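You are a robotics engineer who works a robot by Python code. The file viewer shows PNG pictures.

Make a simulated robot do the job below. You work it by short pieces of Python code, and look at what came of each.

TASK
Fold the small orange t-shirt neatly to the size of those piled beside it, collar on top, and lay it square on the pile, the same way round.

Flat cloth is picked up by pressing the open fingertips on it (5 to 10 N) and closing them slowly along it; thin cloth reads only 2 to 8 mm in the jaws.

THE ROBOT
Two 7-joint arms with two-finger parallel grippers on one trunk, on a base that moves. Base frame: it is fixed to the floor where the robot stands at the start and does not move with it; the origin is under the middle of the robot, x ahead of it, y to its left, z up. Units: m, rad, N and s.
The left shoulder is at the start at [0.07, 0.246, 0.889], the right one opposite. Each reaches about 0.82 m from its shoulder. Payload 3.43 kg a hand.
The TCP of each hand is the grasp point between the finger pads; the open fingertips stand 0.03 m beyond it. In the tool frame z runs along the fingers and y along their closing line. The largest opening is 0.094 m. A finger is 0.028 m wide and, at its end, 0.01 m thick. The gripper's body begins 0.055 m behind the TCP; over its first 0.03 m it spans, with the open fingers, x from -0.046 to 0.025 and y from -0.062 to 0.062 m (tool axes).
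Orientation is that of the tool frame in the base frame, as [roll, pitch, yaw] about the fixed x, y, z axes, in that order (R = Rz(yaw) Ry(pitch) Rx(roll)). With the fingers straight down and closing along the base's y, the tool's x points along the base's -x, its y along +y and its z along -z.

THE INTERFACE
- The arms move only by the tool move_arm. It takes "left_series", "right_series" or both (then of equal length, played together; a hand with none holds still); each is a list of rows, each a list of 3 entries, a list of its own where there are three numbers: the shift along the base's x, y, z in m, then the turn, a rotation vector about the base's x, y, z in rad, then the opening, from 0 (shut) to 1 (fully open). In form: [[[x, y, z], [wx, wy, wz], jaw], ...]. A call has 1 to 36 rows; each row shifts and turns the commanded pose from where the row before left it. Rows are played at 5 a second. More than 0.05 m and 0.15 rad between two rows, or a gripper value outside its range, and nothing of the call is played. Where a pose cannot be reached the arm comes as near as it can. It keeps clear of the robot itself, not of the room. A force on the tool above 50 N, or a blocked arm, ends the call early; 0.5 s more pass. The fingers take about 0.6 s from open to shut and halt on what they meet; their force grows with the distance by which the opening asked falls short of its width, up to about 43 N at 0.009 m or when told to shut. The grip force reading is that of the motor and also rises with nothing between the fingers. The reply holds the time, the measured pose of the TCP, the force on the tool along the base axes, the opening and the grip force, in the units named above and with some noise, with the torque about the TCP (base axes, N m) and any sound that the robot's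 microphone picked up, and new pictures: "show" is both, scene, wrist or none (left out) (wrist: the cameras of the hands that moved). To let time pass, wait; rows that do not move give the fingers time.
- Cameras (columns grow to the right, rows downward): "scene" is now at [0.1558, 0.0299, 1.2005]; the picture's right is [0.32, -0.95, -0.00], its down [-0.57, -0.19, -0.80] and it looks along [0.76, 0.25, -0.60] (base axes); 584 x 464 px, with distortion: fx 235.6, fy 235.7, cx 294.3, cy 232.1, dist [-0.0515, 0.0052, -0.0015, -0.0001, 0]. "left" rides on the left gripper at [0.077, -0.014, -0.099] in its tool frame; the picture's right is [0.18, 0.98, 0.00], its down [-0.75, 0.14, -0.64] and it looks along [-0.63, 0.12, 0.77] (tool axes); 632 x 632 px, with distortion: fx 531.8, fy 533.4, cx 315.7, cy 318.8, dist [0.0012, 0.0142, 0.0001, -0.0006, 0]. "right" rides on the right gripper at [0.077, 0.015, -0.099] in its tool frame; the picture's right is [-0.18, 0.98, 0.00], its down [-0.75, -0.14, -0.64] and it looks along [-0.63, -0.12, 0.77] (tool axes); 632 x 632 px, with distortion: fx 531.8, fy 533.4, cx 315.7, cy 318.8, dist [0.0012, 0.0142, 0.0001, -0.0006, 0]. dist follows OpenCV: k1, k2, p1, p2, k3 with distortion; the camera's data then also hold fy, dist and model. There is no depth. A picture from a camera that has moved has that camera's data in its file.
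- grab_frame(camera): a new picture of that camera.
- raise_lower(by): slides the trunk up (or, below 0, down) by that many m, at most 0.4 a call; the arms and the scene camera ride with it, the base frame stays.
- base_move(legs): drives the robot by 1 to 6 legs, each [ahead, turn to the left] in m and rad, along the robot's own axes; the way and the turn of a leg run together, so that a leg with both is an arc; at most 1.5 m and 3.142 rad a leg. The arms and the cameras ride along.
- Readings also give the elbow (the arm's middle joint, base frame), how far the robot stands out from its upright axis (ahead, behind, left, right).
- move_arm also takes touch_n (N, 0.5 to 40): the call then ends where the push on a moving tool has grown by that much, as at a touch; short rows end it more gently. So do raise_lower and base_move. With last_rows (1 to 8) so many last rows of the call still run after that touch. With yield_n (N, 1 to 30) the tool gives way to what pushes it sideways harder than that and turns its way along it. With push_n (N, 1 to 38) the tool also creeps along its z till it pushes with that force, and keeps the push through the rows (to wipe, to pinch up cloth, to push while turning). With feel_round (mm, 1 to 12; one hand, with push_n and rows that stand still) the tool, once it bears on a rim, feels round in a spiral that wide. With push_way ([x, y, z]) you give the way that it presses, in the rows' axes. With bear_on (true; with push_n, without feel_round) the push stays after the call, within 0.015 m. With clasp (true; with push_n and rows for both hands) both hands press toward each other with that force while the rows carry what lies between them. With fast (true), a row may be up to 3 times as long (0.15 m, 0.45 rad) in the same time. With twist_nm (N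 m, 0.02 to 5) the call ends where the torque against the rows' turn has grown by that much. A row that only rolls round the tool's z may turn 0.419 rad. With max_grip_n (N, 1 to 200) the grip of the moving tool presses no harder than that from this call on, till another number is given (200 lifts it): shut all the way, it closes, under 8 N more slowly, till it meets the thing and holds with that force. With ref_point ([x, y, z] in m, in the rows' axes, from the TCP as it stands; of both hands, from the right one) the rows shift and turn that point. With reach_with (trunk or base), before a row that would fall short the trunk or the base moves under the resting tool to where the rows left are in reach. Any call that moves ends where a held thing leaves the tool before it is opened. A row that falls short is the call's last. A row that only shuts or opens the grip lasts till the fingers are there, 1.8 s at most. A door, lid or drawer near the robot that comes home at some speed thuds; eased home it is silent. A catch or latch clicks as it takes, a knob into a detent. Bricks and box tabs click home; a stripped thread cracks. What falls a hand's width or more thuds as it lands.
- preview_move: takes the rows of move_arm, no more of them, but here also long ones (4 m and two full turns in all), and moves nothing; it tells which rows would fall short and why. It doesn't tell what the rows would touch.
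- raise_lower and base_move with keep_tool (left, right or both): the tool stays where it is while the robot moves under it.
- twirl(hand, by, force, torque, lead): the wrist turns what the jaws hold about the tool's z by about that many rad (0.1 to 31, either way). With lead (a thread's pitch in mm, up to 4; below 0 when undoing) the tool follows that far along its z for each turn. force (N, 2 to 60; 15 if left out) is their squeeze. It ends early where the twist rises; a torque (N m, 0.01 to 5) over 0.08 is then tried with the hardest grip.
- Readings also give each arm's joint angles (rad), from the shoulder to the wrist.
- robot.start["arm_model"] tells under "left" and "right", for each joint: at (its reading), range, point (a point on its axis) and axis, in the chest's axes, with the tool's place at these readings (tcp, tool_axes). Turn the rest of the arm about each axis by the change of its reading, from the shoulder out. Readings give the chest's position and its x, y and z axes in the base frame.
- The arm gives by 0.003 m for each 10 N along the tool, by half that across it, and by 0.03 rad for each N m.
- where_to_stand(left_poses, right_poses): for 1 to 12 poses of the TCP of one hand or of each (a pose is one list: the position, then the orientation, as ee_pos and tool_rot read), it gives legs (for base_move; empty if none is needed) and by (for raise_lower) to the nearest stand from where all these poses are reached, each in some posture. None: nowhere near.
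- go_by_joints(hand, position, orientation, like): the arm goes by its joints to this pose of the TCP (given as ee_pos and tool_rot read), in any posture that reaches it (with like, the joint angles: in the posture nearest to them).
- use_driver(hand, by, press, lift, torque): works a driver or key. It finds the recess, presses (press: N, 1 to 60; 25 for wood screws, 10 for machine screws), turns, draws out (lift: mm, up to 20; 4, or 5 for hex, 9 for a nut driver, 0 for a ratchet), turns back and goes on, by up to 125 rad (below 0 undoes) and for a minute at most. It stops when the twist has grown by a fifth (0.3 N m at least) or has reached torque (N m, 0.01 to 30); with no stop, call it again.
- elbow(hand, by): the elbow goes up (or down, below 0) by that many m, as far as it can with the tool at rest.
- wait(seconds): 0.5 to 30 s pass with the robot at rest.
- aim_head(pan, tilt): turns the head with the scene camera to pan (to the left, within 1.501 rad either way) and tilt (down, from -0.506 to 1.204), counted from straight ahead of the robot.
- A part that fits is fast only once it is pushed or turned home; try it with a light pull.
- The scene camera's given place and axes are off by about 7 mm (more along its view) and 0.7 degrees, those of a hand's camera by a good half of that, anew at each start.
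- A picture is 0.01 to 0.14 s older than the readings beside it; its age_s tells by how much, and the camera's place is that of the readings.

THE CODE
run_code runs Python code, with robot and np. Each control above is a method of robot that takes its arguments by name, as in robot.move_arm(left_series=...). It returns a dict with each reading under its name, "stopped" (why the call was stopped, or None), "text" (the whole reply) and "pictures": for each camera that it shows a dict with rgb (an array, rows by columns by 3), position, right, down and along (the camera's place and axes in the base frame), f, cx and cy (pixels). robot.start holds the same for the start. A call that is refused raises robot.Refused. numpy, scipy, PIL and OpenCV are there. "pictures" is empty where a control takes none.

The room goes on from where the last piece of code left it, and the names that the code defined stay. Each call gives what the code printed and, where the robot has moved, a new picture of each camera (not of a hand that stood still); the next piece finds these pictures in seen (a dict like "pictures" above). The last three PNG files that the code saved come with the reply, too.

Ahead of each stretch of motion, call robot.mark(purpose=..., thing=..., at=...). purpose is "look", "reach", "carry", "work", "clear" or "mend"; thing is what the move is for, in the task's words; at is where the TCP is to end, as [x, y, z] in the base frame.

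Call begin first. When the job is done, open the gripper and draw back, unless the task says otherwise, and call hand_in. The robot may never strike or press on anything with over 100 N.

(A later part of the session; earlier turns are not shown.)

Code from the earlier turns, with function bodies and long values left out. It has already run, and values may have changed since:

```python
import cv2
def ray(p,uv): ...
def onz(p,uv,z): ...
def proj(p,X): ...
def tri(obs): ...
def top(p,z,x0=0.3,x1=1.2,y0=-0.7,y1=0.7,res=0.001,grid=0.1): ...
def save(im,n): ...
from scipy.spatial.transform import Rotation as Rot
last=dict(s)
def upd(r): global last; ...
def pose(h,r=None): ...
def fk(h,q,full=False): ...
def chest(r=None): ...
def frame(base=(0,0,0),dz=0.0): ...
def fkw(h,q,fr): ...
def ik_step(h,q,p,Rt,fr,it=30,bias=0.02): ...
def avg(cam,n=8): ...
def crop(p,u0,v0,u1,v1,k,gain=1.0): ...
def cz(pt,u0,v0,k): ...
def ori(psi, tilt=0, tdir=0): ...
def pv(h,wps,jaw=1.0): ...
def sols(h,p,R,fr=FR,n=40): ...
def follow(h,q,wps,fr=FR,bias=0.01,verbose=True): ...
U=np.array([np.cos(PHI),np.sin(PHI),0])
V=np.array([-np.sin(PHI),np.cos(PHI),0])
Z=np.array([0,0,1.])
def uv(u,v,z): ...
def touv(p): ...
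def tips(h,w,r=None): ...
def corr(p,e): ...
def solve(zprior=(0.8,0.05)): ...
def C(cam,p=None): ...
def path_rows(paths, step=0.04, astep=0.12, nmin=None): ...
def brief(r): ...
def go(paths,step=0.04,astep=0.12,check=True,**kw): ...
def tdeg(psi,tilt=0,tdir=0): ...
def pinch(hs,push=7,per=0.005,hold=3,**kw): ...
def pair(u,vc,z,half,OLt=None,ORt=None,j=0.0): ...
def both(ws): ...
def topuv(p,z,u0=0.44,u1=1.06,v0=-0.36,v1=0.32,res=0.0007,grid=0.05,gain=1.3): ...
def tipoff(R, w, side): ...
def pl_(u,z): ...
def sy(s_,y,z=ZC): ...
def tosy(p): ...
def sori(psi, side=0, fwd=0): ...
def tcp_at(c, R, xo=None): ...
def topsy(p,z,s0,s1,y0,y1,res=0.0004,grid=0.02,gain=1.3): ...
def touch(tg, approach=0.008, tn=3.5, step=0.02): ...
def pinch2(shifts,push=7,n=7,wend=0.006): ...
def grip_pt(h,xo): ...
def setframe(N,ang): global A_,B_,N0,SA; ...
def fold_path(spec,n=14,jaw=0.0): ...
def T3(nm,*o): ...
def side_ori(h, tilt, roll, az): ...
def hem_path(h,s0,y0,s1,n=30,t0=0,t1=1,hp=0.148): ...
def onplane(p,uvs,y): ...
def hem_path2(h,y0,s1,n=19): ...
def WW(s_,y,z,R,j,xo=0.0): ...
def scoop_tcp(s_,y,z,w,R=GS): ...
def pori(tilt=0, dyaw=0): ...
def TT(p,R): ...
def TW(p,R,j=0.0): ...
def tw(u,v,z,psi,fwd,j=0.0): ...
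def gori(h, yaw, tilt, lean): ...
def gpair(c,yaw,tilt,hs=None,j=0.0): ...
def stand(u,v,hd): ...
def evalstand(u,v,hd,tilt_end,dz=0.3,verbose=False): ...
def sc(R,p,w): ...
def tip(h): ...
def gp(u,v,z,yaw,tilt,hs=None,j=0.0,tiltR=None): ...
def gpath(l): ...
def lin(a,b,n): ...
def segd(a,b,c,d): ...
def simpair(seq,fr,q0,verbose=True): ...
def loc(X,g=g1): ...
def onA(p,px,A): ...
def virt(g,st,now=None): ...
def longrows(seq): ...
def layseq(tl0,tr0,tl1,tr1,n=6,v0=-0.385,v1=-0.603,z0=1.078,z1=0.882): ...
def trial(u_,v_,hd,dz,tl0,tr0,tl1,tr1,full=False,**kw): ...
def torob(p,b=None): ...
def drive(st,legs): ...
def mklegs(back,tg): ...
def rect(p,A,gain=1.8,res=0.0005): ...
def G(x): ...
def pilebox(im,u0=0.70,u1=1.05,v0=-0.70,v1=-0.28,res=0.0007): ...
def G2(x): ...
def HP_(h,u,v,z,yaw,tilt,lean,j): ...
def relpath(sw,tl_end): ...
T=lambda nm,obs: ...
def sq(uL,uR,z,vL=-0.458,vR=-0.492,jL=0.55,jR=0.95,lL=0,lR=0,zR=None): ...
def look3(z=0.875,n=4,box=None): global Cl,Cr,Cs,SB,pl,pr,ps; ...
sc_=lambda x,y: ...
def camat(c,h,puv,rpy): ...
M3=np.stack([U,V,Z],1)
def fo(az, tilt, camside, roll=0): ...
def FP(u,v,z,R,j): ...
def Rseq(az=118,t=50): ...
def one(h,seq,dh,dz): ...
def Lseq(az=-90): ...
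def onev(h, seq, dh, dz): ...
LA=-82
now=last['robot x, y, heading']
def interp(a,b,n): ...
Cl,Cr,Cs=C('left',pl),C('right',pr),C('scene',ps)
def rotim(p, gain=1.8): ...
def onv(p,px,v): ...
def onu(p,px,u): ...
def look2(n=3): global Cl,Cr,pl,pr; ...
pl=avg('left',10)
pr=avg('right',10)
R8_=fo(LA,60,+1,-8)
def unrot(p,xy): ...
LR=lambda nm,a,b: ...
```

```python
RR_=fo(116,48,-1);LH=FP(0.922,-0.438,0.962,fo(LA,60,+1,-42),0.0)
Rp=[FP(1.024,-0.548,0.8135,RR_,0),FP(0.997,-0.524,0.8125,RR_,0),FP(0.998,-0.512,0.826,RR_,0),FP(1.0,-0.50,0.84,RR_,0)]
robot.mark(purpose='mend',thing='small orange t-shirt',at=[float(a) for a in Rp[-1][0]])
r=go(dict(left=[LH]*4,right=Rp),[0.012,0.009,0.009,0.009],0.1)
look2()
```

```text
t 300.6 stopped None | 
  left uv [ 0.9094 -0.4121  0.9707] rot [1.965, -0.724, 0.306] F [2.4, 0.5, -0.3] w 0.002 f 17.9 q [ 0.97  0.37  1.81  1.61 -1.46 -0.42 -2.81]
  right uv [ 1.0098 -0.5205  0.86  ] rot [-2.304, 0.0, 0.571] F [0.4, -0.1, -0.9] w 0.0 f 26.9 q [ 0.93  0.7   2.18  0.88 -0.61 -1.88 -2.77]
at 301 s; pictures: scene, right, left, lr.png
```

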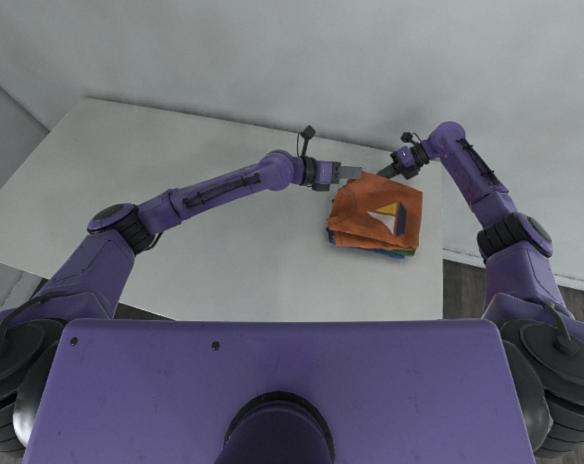

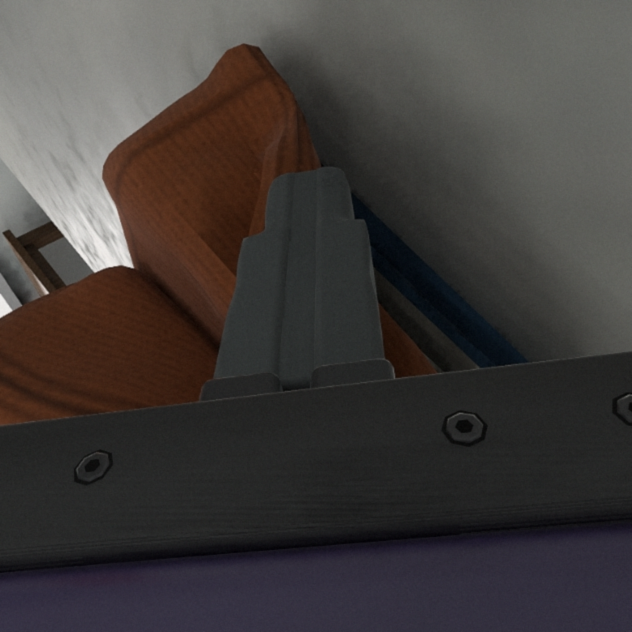

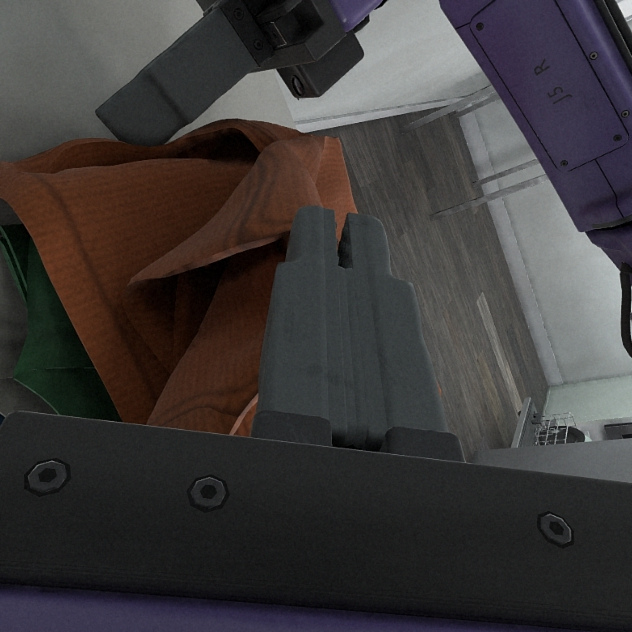

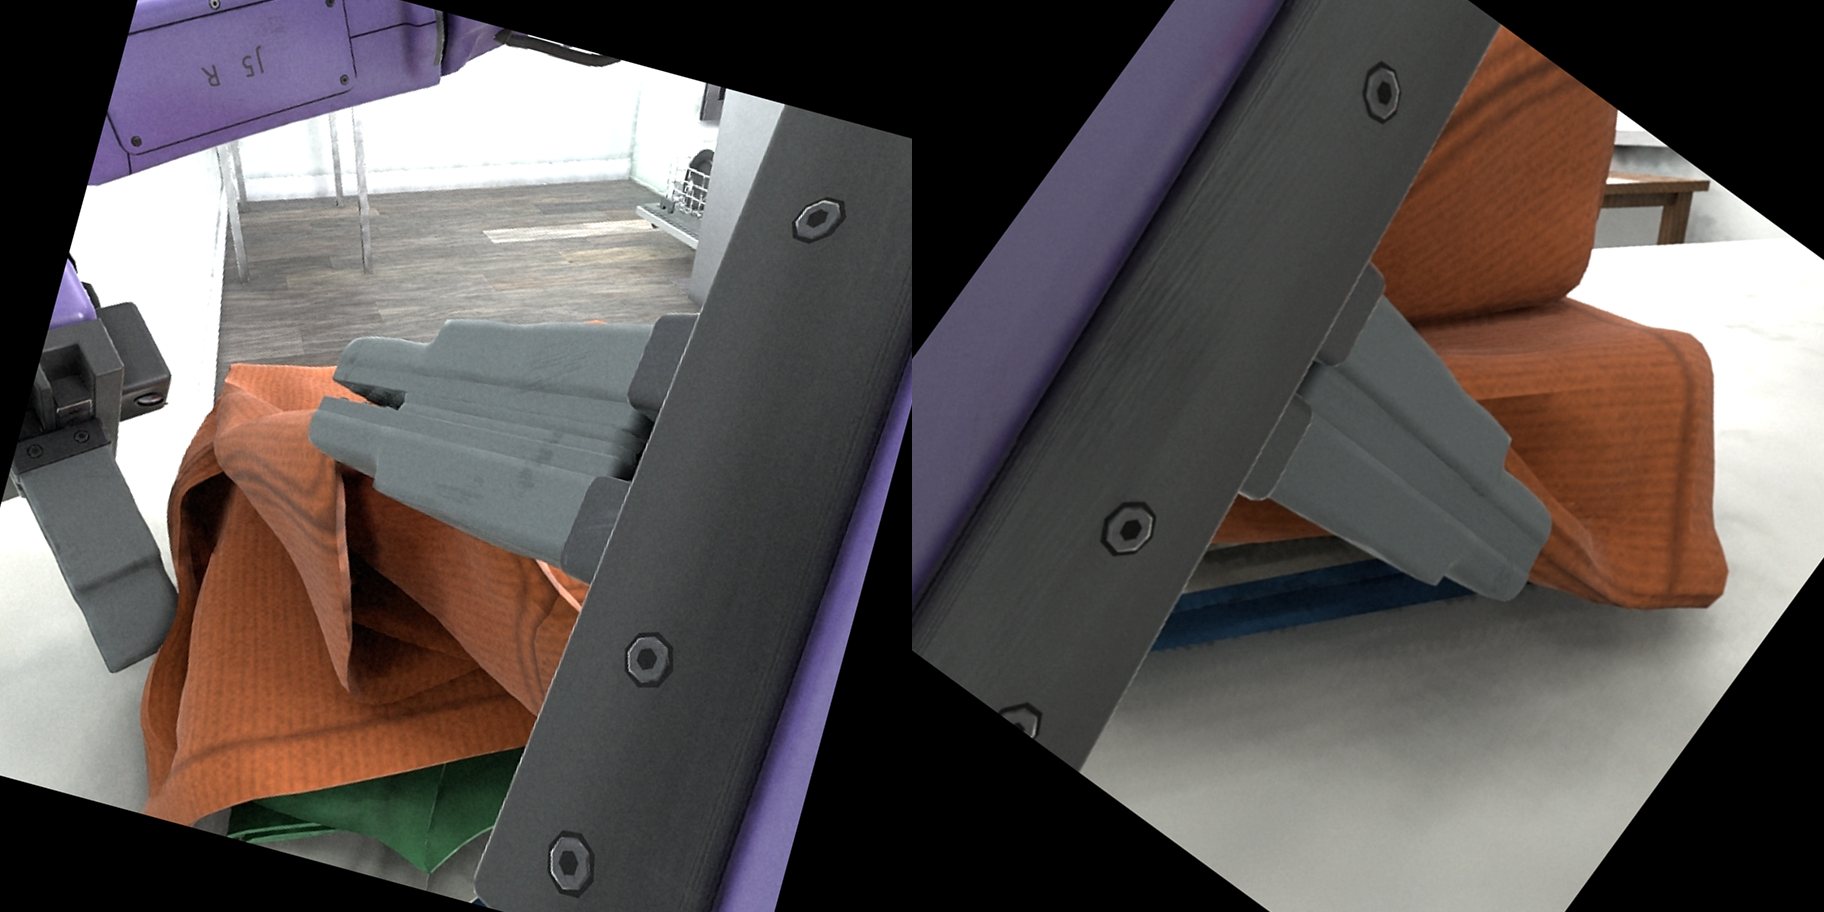

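```python
ps=avg('scene',10);Cs=C('scene',ps);SB=(320,150)
save(crop(ps,320,150,440,265,8,1.3),'s.png')
im=np.clip(pl['rgb']*2.0,0,255).astype('uint8')
for P_ in[(0.94,-0.46,0.945),(0.955,-0.48,0.925),(0.97,-0.50,0.905),(0.975,-0.53,0.89)]:
    q=proj(Cl,uv(*P_))[0];cv2.circle(im,(int(q[0]),int(q[1])),3,(0,255,0),-1);print(P_,q.round(),((proj(Cs,uv(*P_))[0]-SB)*8).round())
save(cv2.resize(im[60:360,80:400],None,fx=3,fy=3,interpolation=cv2.INTER_CUBIC),'l.png')
```

```text
(0.94, -0.46, 0.945) [298. 199.] [368. 186.]
(0.955, -0.48, 0.925) [266. 169.] [414. 200.]
(0.97, -0.5, 0.905) [241. 145.] [457. 214.]
(0.975, -0.53, 0.89) [250. 141.] [526. 246.]
at 301 s; pictures: s.png, l.png
```

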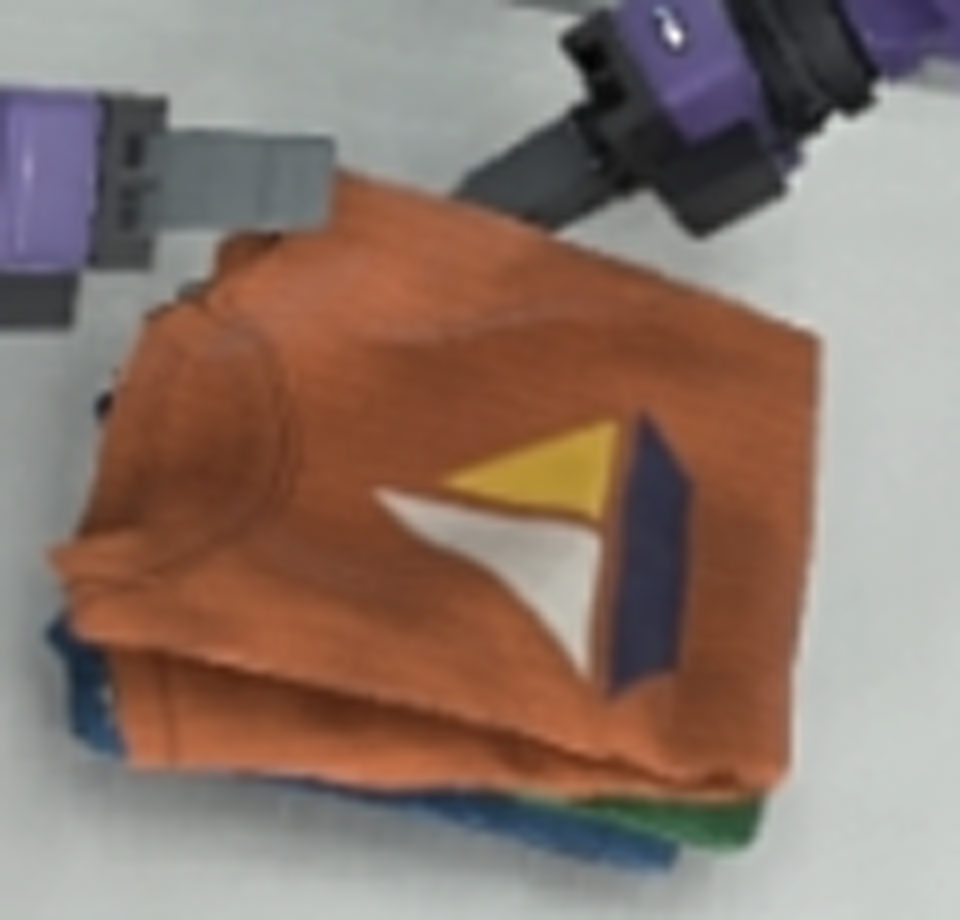

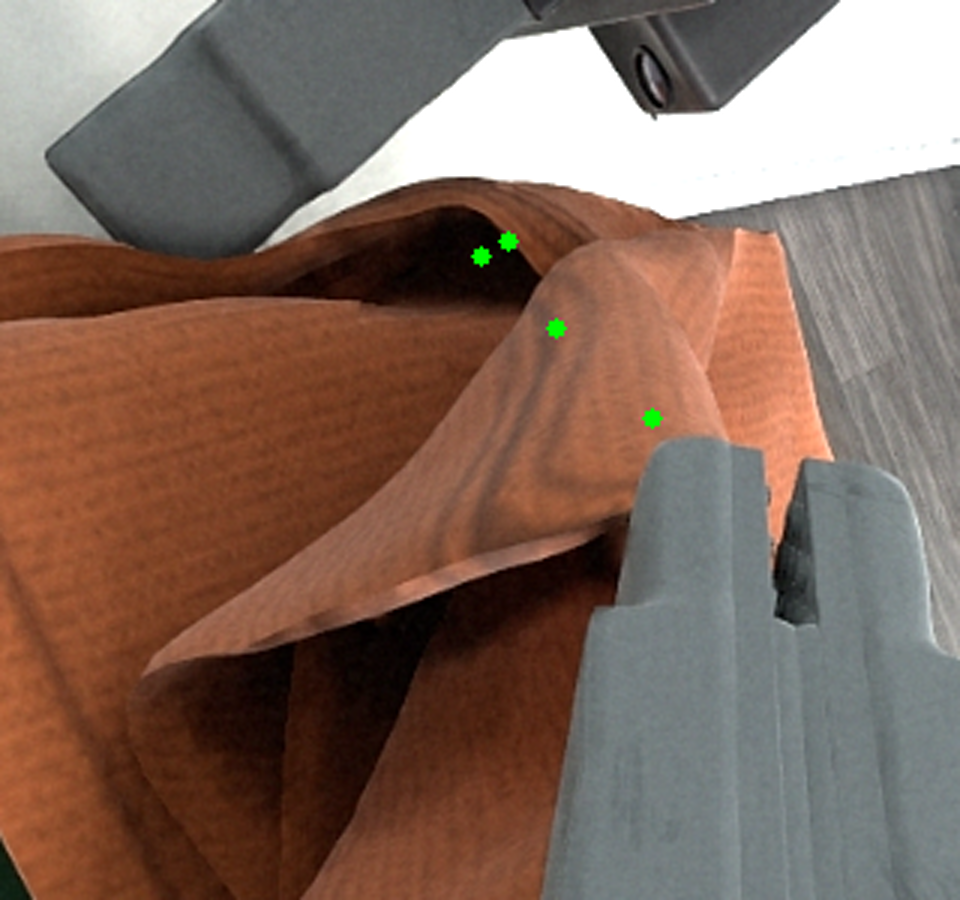

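```python
sil=np.array([(335,168),(400,186),(470,207),(560,235),(690,283),(820,338)],float)/8+SB
def crest(px):
    d=ray(Cl,[np.array(px,float)/3+[80,60]])[0];o=np.array(Cl['position']);ts=np.arange(0.1,0.4,0.0005);P_=o+d*ts[:,None];q=proj(Cs,P_)
    e=q[:,1]-np.interp(q[:,0],sil[:,0],sil[:,1]);i=np.where(np.sign(e[1:])!=np.sign(e[:-1]))[0];return [touv(P_[k]).round(3) for k in i]
for px in[(715,420),(690,360),(660,295),(625,250),(590,243)]:print(px,crest(px))
def fx(az,tilt,cam,roll=0):
    # fingers at azimuth az, tilt from vertical; cam: +1 camera on top, -1 underneath; roll about the fingers' own line
    a,t=np.radians(az),np.radians(tilt);f=np.array([np.cos(a)*np.sin(t),np.sin(a)*np.sin(t),-np.cos(t)]);x=cam*np.array([np.cos(a)*np.cos(t),np.sin(a)*np.cos(t),np.sin(t)])
    return Rot.from_matrix(M3@np.stack([x,np.cross(f,x),f],1))*Rot.from_rotvec([0,0,np.radians(roll)])
print(np.round(M3.T@fx(-90,60,1,90).as_matrix(),2),np.round(M3.T@fx(125,25,-1).as_matrix(),2))
```

```text
(715, 420) [array([ 0.937, -0.46 ,  0.952])]
(690, 360) [array([ 0.945, -0.478,  0.942])]
(660, 295) [array([ 0.955, -0.503,  0.927])]
(625, 250) [array([ 0.965, -0.523,  0.913])]
(590, 243) [array([ 0.967, -0.518,  0.911])]
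[[-1.   -0.   -0.  ]
 [-0.    0.5  -0.87]
 [ 0.   -0.87 -0.5 ]] [[ 0.52 -0.82 -0.24]
 [-0.74 -0.57  0.35]
 [-0.42  0.   -0.91]]
at 301 s; pictures: none, as the robot has not moved
```

```python
RG=Rot.from_rotvec(np.radians(14)*(np.cos(np.radians(113))*U+np.sin(np.radians(113))*V))*fx(113,24,-1)
print(np.round(M3.T@RG.as_matrix(),2))
fdir=M3.T@RG.apply([0,0,1]);cr=np.array([0.945,-0.479,0.942])
a_=FP(1.022,-0.515,0.86,RR_,0);b_=FP(*(cr-0.035*fdir),RG,0.45);c_=FP(*(cr+0.018*fdir),RG,0.45)
mid=interp(a_,b_,4);mid=[(p+np.array([0.006,0,0.012])*np.sin(np.pi*(i+1)/4),R,j) for i,(p,R,j) in enumerate(mid)]
Rp=[a_]+mid+[c_]
print([touv(p+R.apply([0,0,0.03])).round(3) for p,R,j in Rp])
rows=path_rows(dict(right=Rp),[0.02,0.03,0.03,0.03,0.03,0.014],0.14);print(len(rows['right_series']),robot.preview_move(**rows)['text'][:300])
```

```text
[[ 0.27 -0.89 -0.36]
 [-0.88 -0.38  0.29]
 [-0.39  0.24 -0.89]]
[array([ 1.022, -0.515,  0.86 ]), array([ 1.012, -0.508,  0.896]), array([ 0.999, -0.502,  0.927]), array([ 0.98 , -0.496,  0.952]), array([ 0.958, -0.489,  0.973]), array([ 0.938, -0.474,  0.926])]
22 every row is in reach
at 301 s; pictures: scene
```

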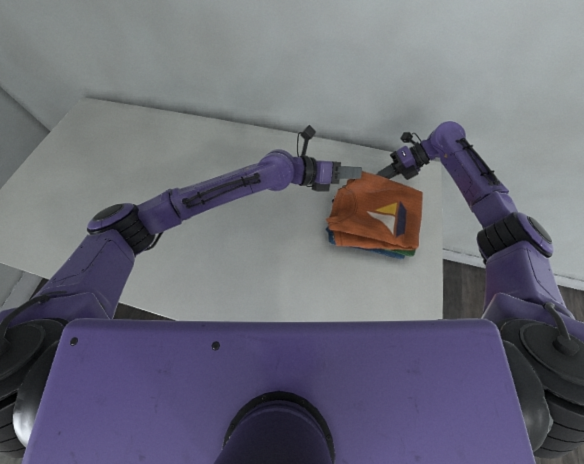

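```python
robot.mark(purpose='mend',thing='small orange t-shirt',at=[float(a) for a in c_[0]])
r=go(dict(right=Rp),[0.02,0.03,0.03,0.03,0.03,0.014],0.14)
look2()
```

```text
t 306.3 stopped None | 
  left uv [ 0.9094 -0.4122  0.9707] rot [1.965, -0.724, 0.306] F [2.2, 0.4, 0.1] w 0.002 f 17.9 q [ 0.97  0.37  1.81  1.61 -1.46 -0.42 -2.81]
  right uv [ 0.9496 -0.4823  0.9531] rot [2.876, 0.408, -1.159] F [0.9, 0.9, 0.0] w 0.043 f 0.0 q [ 1.37  0.88  1.66  1.44 -0.61 -1.87 -0.54]
at 306 s; pictures: scene, right, lr.png
```

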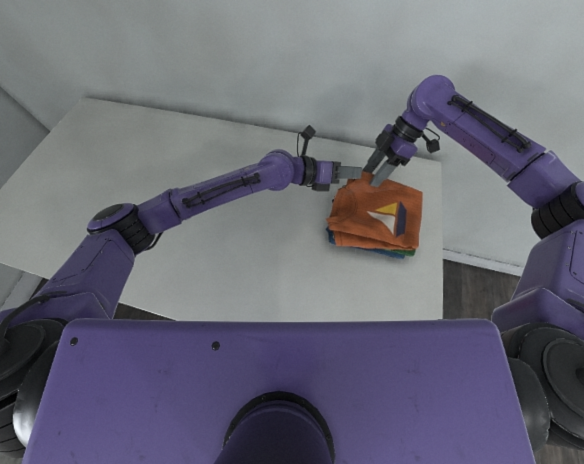

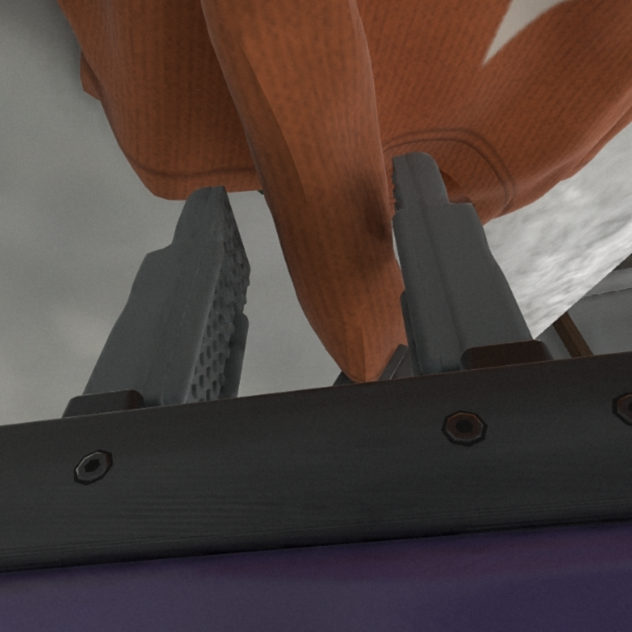

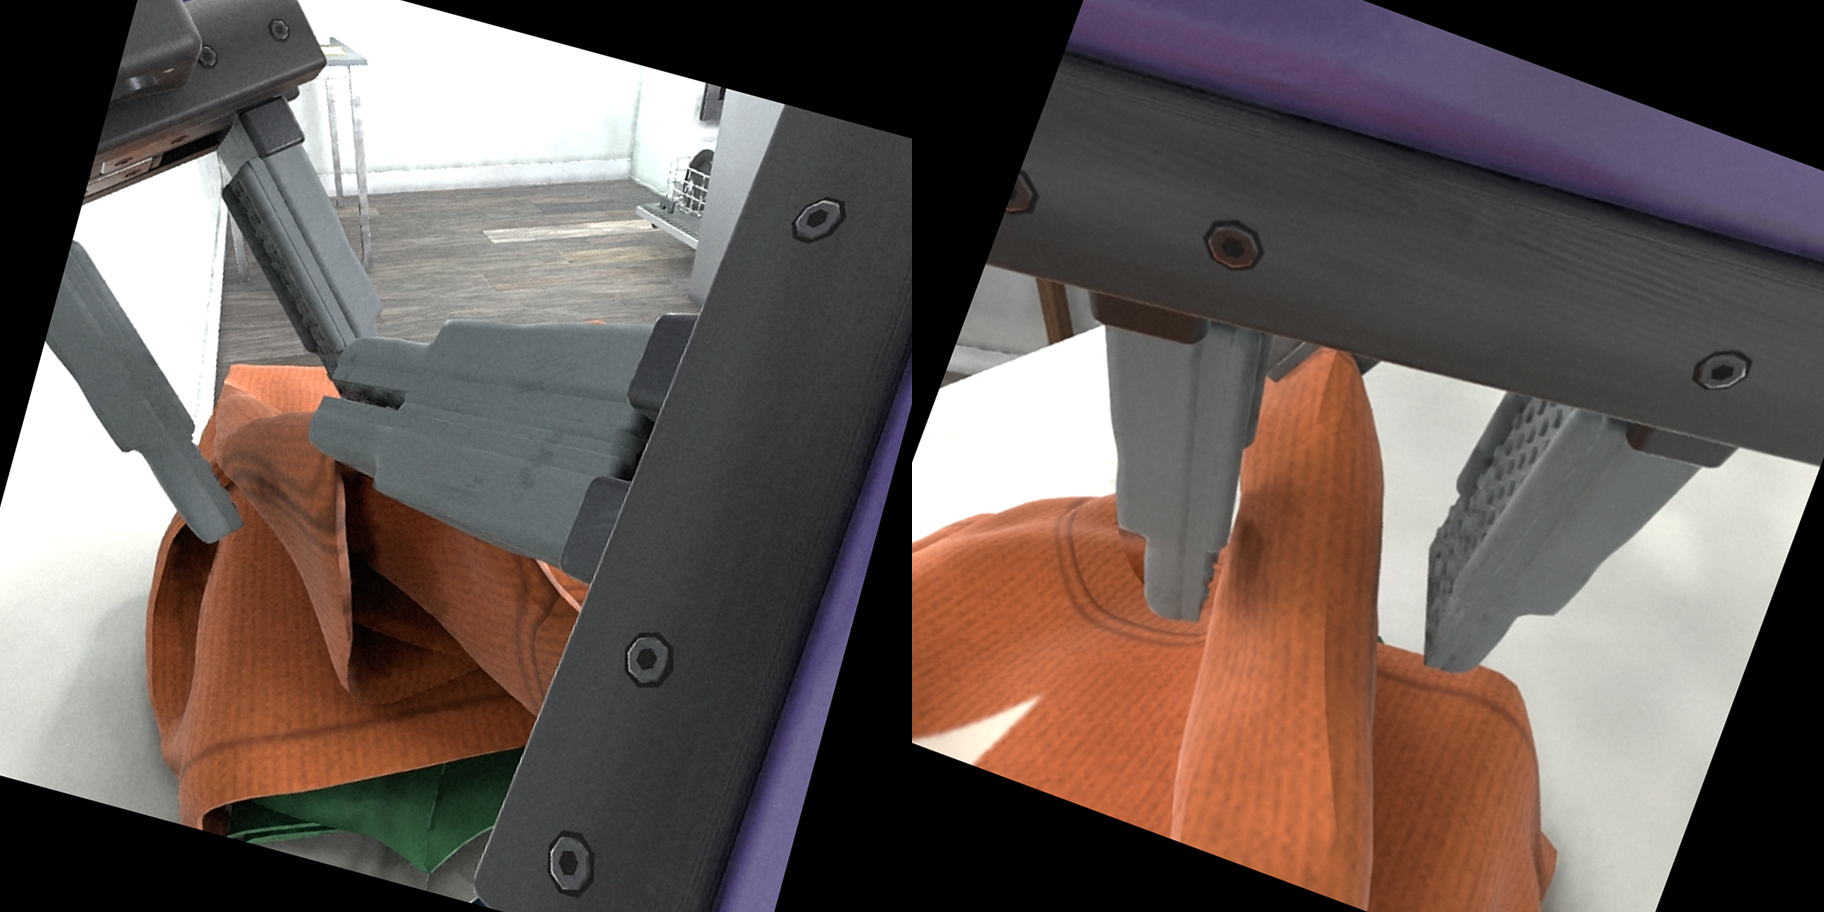

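```python
p0,R0=pose('right');yv=R0.apply([0,1,0])
r=go(dict(right=[(p0+0.003*yv,R0,0.15),(p0+0.005*yv,R0,0.0),(p0+0.0055*yv,R0,0.0)]),[0.0016,0.0011,0.0003],0.12,max_grip_n=18)
RF=fx(-90,60,+1)
pL,RL0=pose('left');zL=RL0.apply([0,0,1]);t0_=touv(tip('left'))
if last['right_grip_width']>0.0015:
    r=go(dict(left=[(pL-0.001*zL,RL0,0.25),(pL-0.003*zL,RL0,0.3),(pL-0.035*zL,RL0,0.3)]),[0.0006,0.0011,0.012],0.12)
    a0=touv(tip('left'));RL0=pose('left')[1]
    d=(RL0.inv()*RF);tw=2*np.arctan2(d.as_quat()[2],d.as_quat()[3]);tw=(tw+np.pi)%(2*np.pi)-np.pi;print('twist',np.degrees(tw))
    sw=(RF*Rot.from_rotvec([0,0,-tw])*RL0.inv()).as_rotvec();TWI=tw-2*np.pi;n=20;Lp=[]
    ctrl=np.array([a0,(0.93,-0.35,0.97),(0.995,-0.35,0.95),(0.995,-0.365,0.865)])
    for i in range(1,n+1):
        s_=i/n;b=(1-s_)**3*ctrl[0]+3*(1-s_)**2*s_*ctrl[1]+3*(1-s_)*s_**2*ctrl[2]+s_**3*ctrl[3];k=min(1,i/(n-2))
        Lp.append(FP(*b,Rot.from_rotvec(sw*k)*RL0*Rot.from_rotvec([0,0,TWI*k]),0.3))
    print('cam z',[round(float((p+R.apply([0.077,0,-0.099]))[2]),3) for p,R,j in Lp])
    rows=path_rows(dict(left=Lp),0.04,0.35);print(len(rows['left_series']),robot.preview_move(**rows)['text'][:400])
```

```text
t 309.3 stopped None | 
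  left uv [ 0.9095 -0.4123  0.9707] rot [1.965, -0.726, 0.306] F [2.6, 0.5, -0.4] w 0.002 f 18.1 q [ 0.97  0.37  1.81  1.61 -1.46 -0.42 -2.81]
  right uv [ 0.9447 -0.484   0.9546] rot [2.876, 0.41, -1.159] F [0.2, 1.6, 0.6] w 0.0041 f 18.4 q [ 1.38  0.9   1.66  1.46 -0.61 -1.87 -0.54]
t 311.9 stopped None | 
  left uv [ 0.8941 -0.382   0.9809] rot [1.967, -0.733, 0.305] F [2.7, 0.7, 0.8] w 0.028 f 0.0 q [ 0.98  0.49  1.81  1.73 -1.44 -0.42 -2.81]
  right uv [ 0.9448 -0.484   0.9546] rot [2.876, 0.41, -1.159] F [0.4, 1.6, 0.1] w 0.0041 f 18.6 q [ 1.38  0.9   1.66  1.46 -0.61 -1.87 -0.54]
twist 56.38970685224832
cam z [1.044, 1.024, 1.003, 0.982, 0.964, 0.95, 0.941, 0.938, 0.941, 0.949, 0.962, 0.977, 0.993, 1.007, 1.019, 1.026, 1.026, 1.02, 1.008, 0.996]
20 left hand would fall short: row 19, 20 (row 19: the arm is stretched; short by 0.01 m and 0.0 rad; the last pose is in reach with the trunk moved by -0.05 m; with reach_with the robot looks for a place from which the rows are in reach)
at 312 s; pictures: scene, right, left
```

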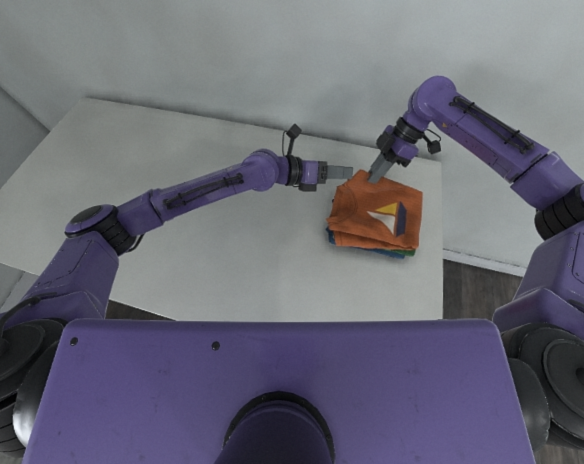

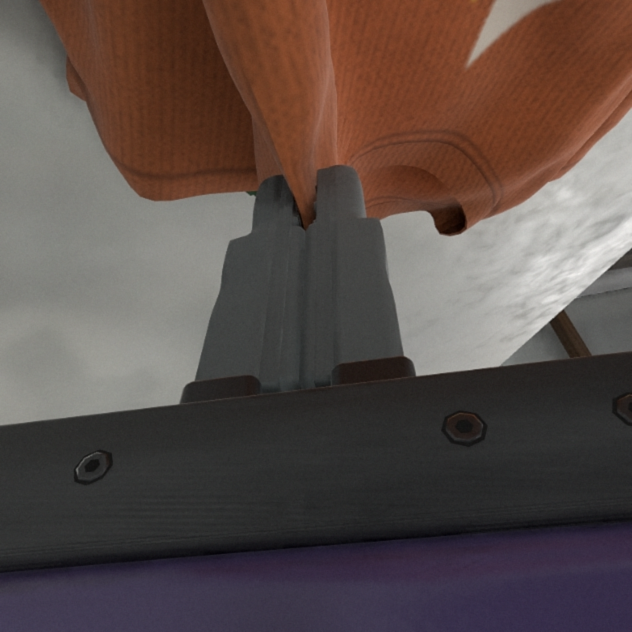

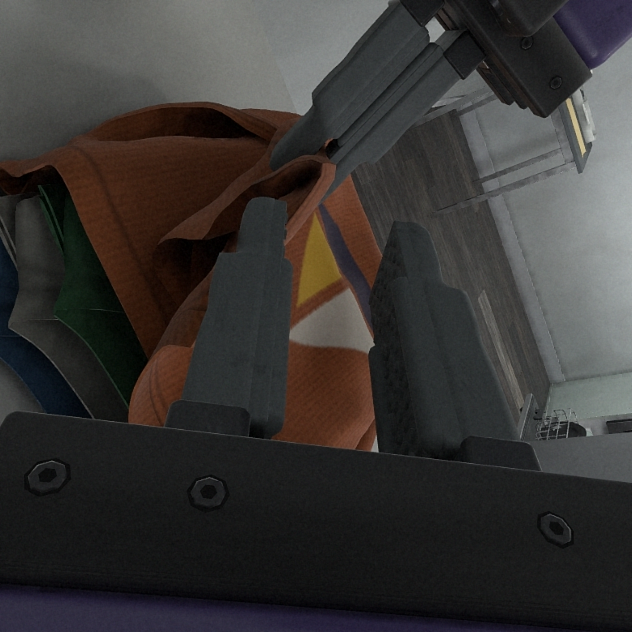

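```python
def flapseq(u0=0.987,v0=-0.436,z0=0.824,uend=0.936,azend=-116,j=0.0):
    K=[(u0,v0,z0,-90,65,0),(u0+0.013,v0,0.836,-90,65,40),(u0+0.020,v0,0.860,-92,66,85),(u0+0.009,v0,0.884,-97,66,130),(0.971,v0,0.894,-104,65,175),(uend+0.012,v0,0.886,-111,68,220),(uend,v0,0.875,azend,72,255)]
    return [FP(u,v,z,fx(az,t,+1,ro),j) for u,v,z,az,t,ro in K]
def swing(end,RF):
    a0=touv(tip('left'));RL0=pose('left')[1]
    d=(RL0.inv()*RF);tw=2*np.arctan2(d.as_quat()[2],d.as_quat()[3]);tw=(tw+np.pi)%(2*np.pi)-np.pi
    sw=(RF*Rot.from_rotvec([0,0,-tw])*RL0.inv()).as_rotvec();TWI=tw-2*np.pi;n=20;Lp=[]
    ctrl=np.array([a0,(0.93,-0.35,0.97),(0.995,-0.35,0.95),end])
    for i in range(1,n+1):
        s_=i/n;b=(1-s_)**3*ctrl[0]+3*(1-s_)**2*s_*ctrl[1]+3*(1-s_)*s_**2*ctrl[2]+s_**3*ctrl[3];k=min(1,i/(n-2))
        Lp.append(FP(*b,Rot.from_rotvec(sw*k)*RL0*Rot.from_rotvec([0,0,TWI*k]),0.3))
    return Lp
def two(Ls,Rs,dh,dz):
    st=(now[0],now[1],now[2]+np.radians(dh))
    seq=[{h:(p-dz*Z,R,j) for h,(p,R,j) in virt(dict(left=l,right=r_),st).items()} for l,r_ in zip(Ls,Rs)]
    t=robot.preview_move(**longrows(seq))['text'];return 'OK' if 'every row' in t else t[:170]
Ls=swing((0.995,-0.375,0.85),fx(-90,65,+1))[1::2]+flapseq()
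RH=(*pose('right'),0.0)
for dh,dz in[(0,-0.1),(0,-0.15),(-8,0),(-12,0),(-8,-0.1),(-16,0)]:
    print(dh,dz,two(Ls,[RH]*len(Ls),dh,dz))
```

```text
0 -0.1 left hand would fall short: row 12, 13, 14, 15, 16, 17 (row 12: the arm is stretched; short by 0.009 m and 0.279 rad; no clear posture reaches the last pose from here; it
0 -0.15 left hand would fall short: row 13, 14, 15, 16, 17 (row 13: the arm is stretched; short by 0.008 m and 0.209 rad; no clear posture reaches the last pose from here; it doe
-8 0 left hand would fall short: row 12, 13, 14, 15, 16, 17 (row 12: the arm is stretched; short by 0.012 m and 0.419 rad; the last pose is in reach with the trunk moved by -0
-12 0 left hand would fall short: row 17 (row 17: the arm is stretched; short by 0.01 m and 0.436 rad; the last pose is in reach with the trunk moved by -0.05 m; with reach_wit
-8 -0.1 OK
-16 0 OK
at 312 s; pictures: scene
```

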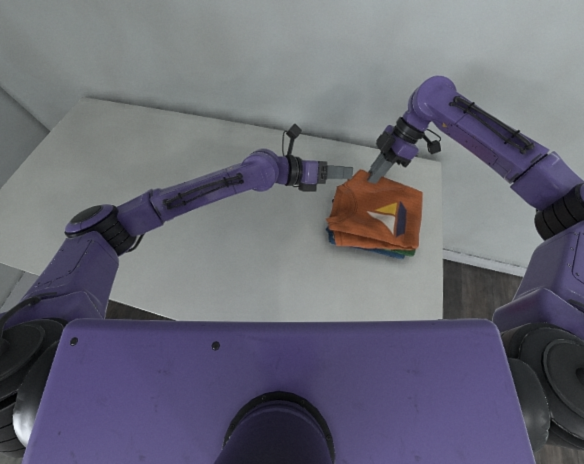

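```python
RF=fx(-90,65,+1);endp=(0.995,-0.378,0.85)
robot.mark(purpose='mend',thing='small orange t-shirt',at=[float(a) for a in FP(*endp,RF,0)[0]])
r=upd(robot.base_move(legs=[[0.0,-0.29]],keep_tool='both'));brief(r);now=last['robot x, y, heading'];print(touv(np.array([now[0],now[1],0])),np.degrees(now[2])-6.7)
Lp=swing(endp,RF);RH=(*pose('right'),0.0);Ls=Lp[1::2]+flapseq();t=two(Ls,[RH]*len(Ls),0,0);print(t)
if t=='OK':
    r=go(dict(left=Lp),0.04,0.35,fast=True)
look2()
```

```text
t 315.3 stopped None | 
  left uv [ 0.8948 -0.3795  0.9806] rot [1.971, -0.731, 0.304] F [2.2, -0.9, 0.0] w 0.028 f 0.1 q [ 0.84  0.92  1.92  2.02 -1.82 -0.29 -2.44]
  right uv [ 0.9453 -0.4819  0.9549] rot [2.875, 0.41, -1.159] F [0.8, 0.6, 1.3] w 0.0041 f 17.8 q [ 1.41  0.32  1.66  1.   -0.58 -2.01 -0.62]
[ 0.3866 -0.3905  0.    ] -2.0017460799272495
OK
t 320.0 stopped None | 
  left uv [ 0.9951 -0.3505  0.863 ] rot [-3.142, -1.134, -1.456] F [2.0, 0.6, 1.1] w 0.028 f 0.1 q [ 1.33  0.44  1.15  0.94  0.27 -1.06  1.48]
  right uv [ 0.9455 -0.4818  0.9548] rot [2.875, 0.412, -1.159] F [0.4, 0.4, 1.0] w 0.0041 f 18.1 q [ 1.41  0.32  1.66  1.   -0.58 -2.01 -0.62]
at 320 s; pictures: scene, left, lr.png
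```

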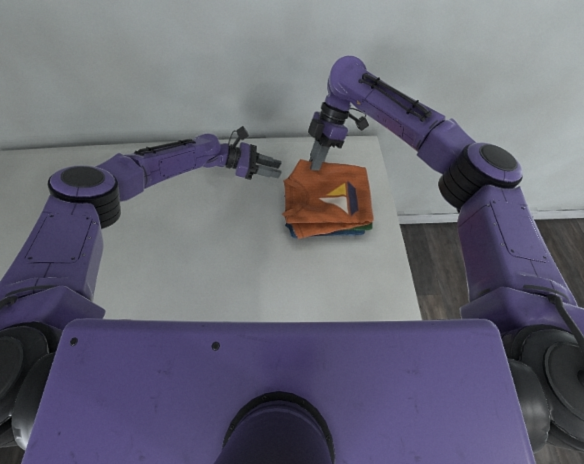

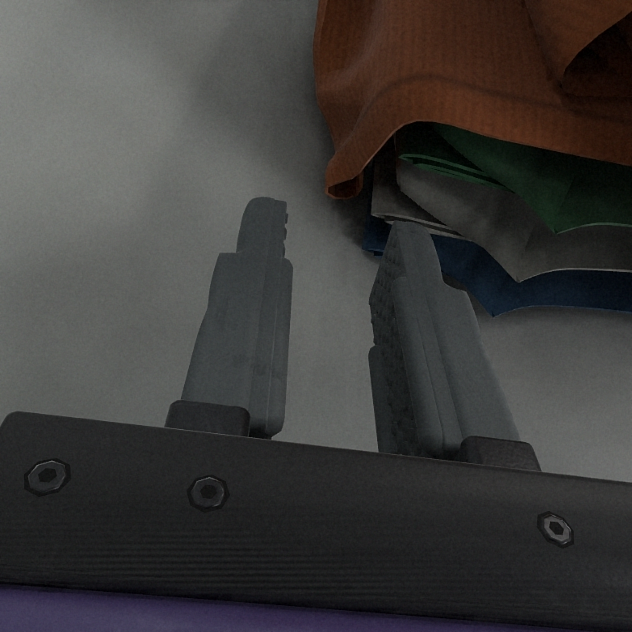

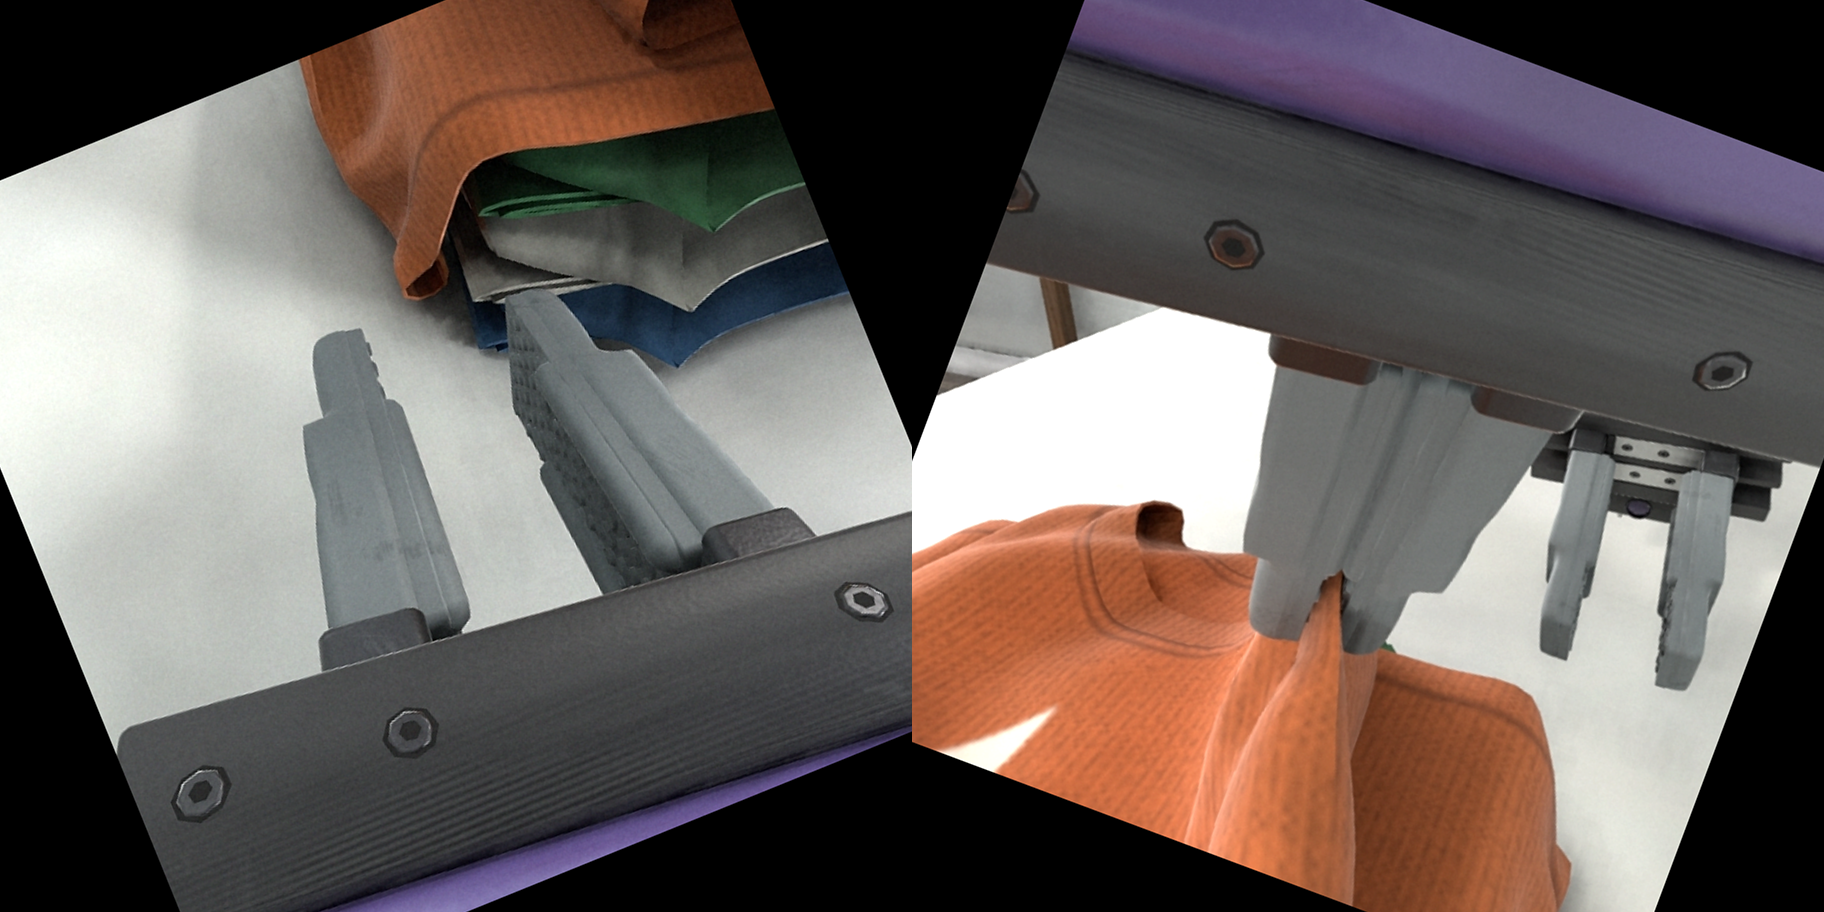

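```python
pl=avg('left',10);Cl=C('left',pl);save(crop(pl,300,90,460,270,6,2.8),'l.png')
for nm,px in[('corner out',(326,192)),('corner bot',(345,199)),('corner in',(362,188)),('edge low',(360,175)),('edge mid',(378,148)),('edge top',(402,125)),('root',(440,122))]:print(nm,[onv(Cl,px,v) for v in(-0.42,-0.426)])
for nm,px in[('green',(399,157)),('grey',(373,215)),('blue',(365,248))]:print(nm,[onv(Cl,px,v) for v in(-0.41,-0.416,-0.422)])
print('foot',[touv(onz(Cl,[(563,93)],z)[0]).round(3) for z in(0.858,0.865)])
```

```text
corner out [array([ 0.995, -0.42 ,  0.824]), array([ 0.994, -0.426,  0.817])]
corner bot [array([ 0.987, -0.42 ,  0.822]), array([ 0.986, -0.426,  0.815])]
corner in [array([ 0.983, -0.42 ,  0.83 ]), array([ 0.981, -0.426,  0.823])]
edge low [array([ 0.985, -0.42 ,  0.836]), array([ 0.984, -0.426,  0.829])]
edge mid [array([ 0.983, -0.42 ,  0.85 ]), array([ 0.981, -0.426,  0.844])]
edge top [array([ 0.978, -0.42 ,  0.861]), array([ 0.976, -0.426,  0.855])]
root [array([ 0.968, -0.42 ,  0.865]), array([ 0.965, -0.426,  0.859])]
green [array([ 0.978, -0.41 ,  0.858]), array([ 0.976, -0.416,  0.852]), array([ 0.974, -0.422,  0.846])]
grey [array([ 0.978, -0.41 ,  0.829]), array([ 0.976, -0.416,  0.821]), array([ 0.974, -0.422,  0.813])]
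blue [array([ 0.976, -0.41 ,  0.808]), array([ 0.974, -0.416,  0.799]), array([ 0.972, -0.422,  0.79 ])]
foot [array([ 0.92 , -0.452,  0.858]), array([ 0.926, -0.442,  0.865])]
at 320 s; pictures: l.png
```

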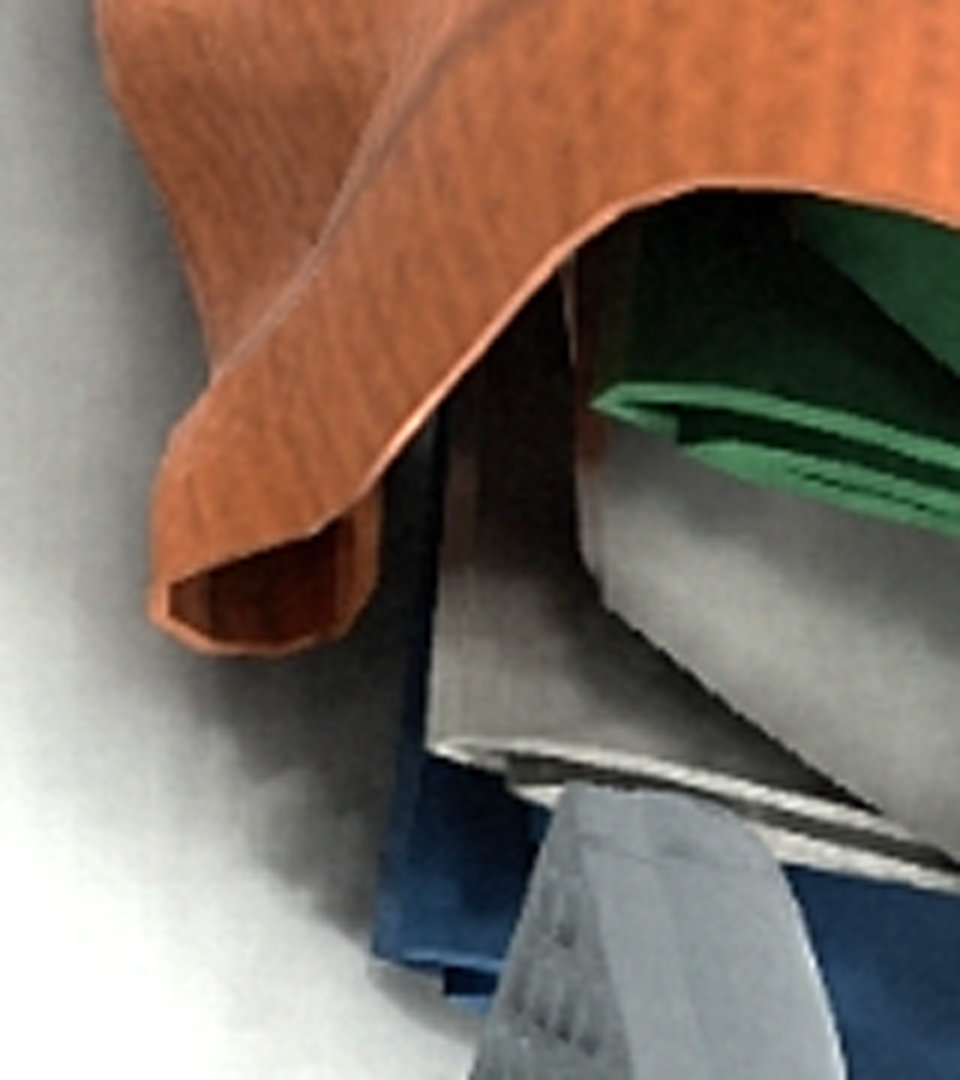

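```python
robot.mark(purpose='mend',thing='small orange t-shirt',at=[float(a) for a in FP(0.993,-0.42,0.825,RF,0)[0]])
r=go(dict(left=[FP(0.9935,-0.392,0.832,RF,0.3),FP(0.993,-0.409,0.825,RF,0.3)]),[0.012,0.007],0.12)
pl=avg('left',8);Cl=C('left',pl)
def fingerpts(h):
    p,R=pose(h);w=last[h+'_grip_width']/2
    return {n:p+R.apply([x,y,0.03]) for n,(x,y) in dict(a_top=(0.014,w),a_bot=(-0.014,w),b_top=(0.014,-w),b_bot=(-0.014,-w)).items()}
im=crop(pl,260,120,500,330,4,2.8)
for n,P_ in fingerpts('left').items():
    q=proj(Cl,P_)[0];print(n,touv(P_).round(4),q.round(1));cv2.circle(im,(int((q[0]-260)*4),int((q[1]-120)*4)),4,(0,255,255),-1)
save(im,'l.png')
```

```text
t 321.5 stopped None | 
  left uv [ 0.993  -0.3806  0.8385] rot [-3.14, -1.136, -1.457] F [2.6, 2.6, 2.9] w 0.0278 f 0.1 q [ 1.27  0.34  1.16  0.83  0.29 -1.04  1.45]
  right uv [ 0.9454 -0.4815  0.9549] rot [2.875, 0.412, -1.159] F [0.8, 0.4, 0.7] w 0.0041 f 17.8 q [ 1.41  0.32  1.66  1.   -0.58 -2.01 -0.62]
a_top [ 0.979  -0.4136  0.8386] [393.2 217.8]
a_bot [ 0.9791 -0.4018  0.8132] [367.6 299.7]
b_top [ 1.0068 -0.4137  0.8386] [290.2 200.5]
b_bot [ 1.0069 -0.4019  0.8132] [275.7 286.2]
at 321 s; pictures: scene, left, l.png
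```

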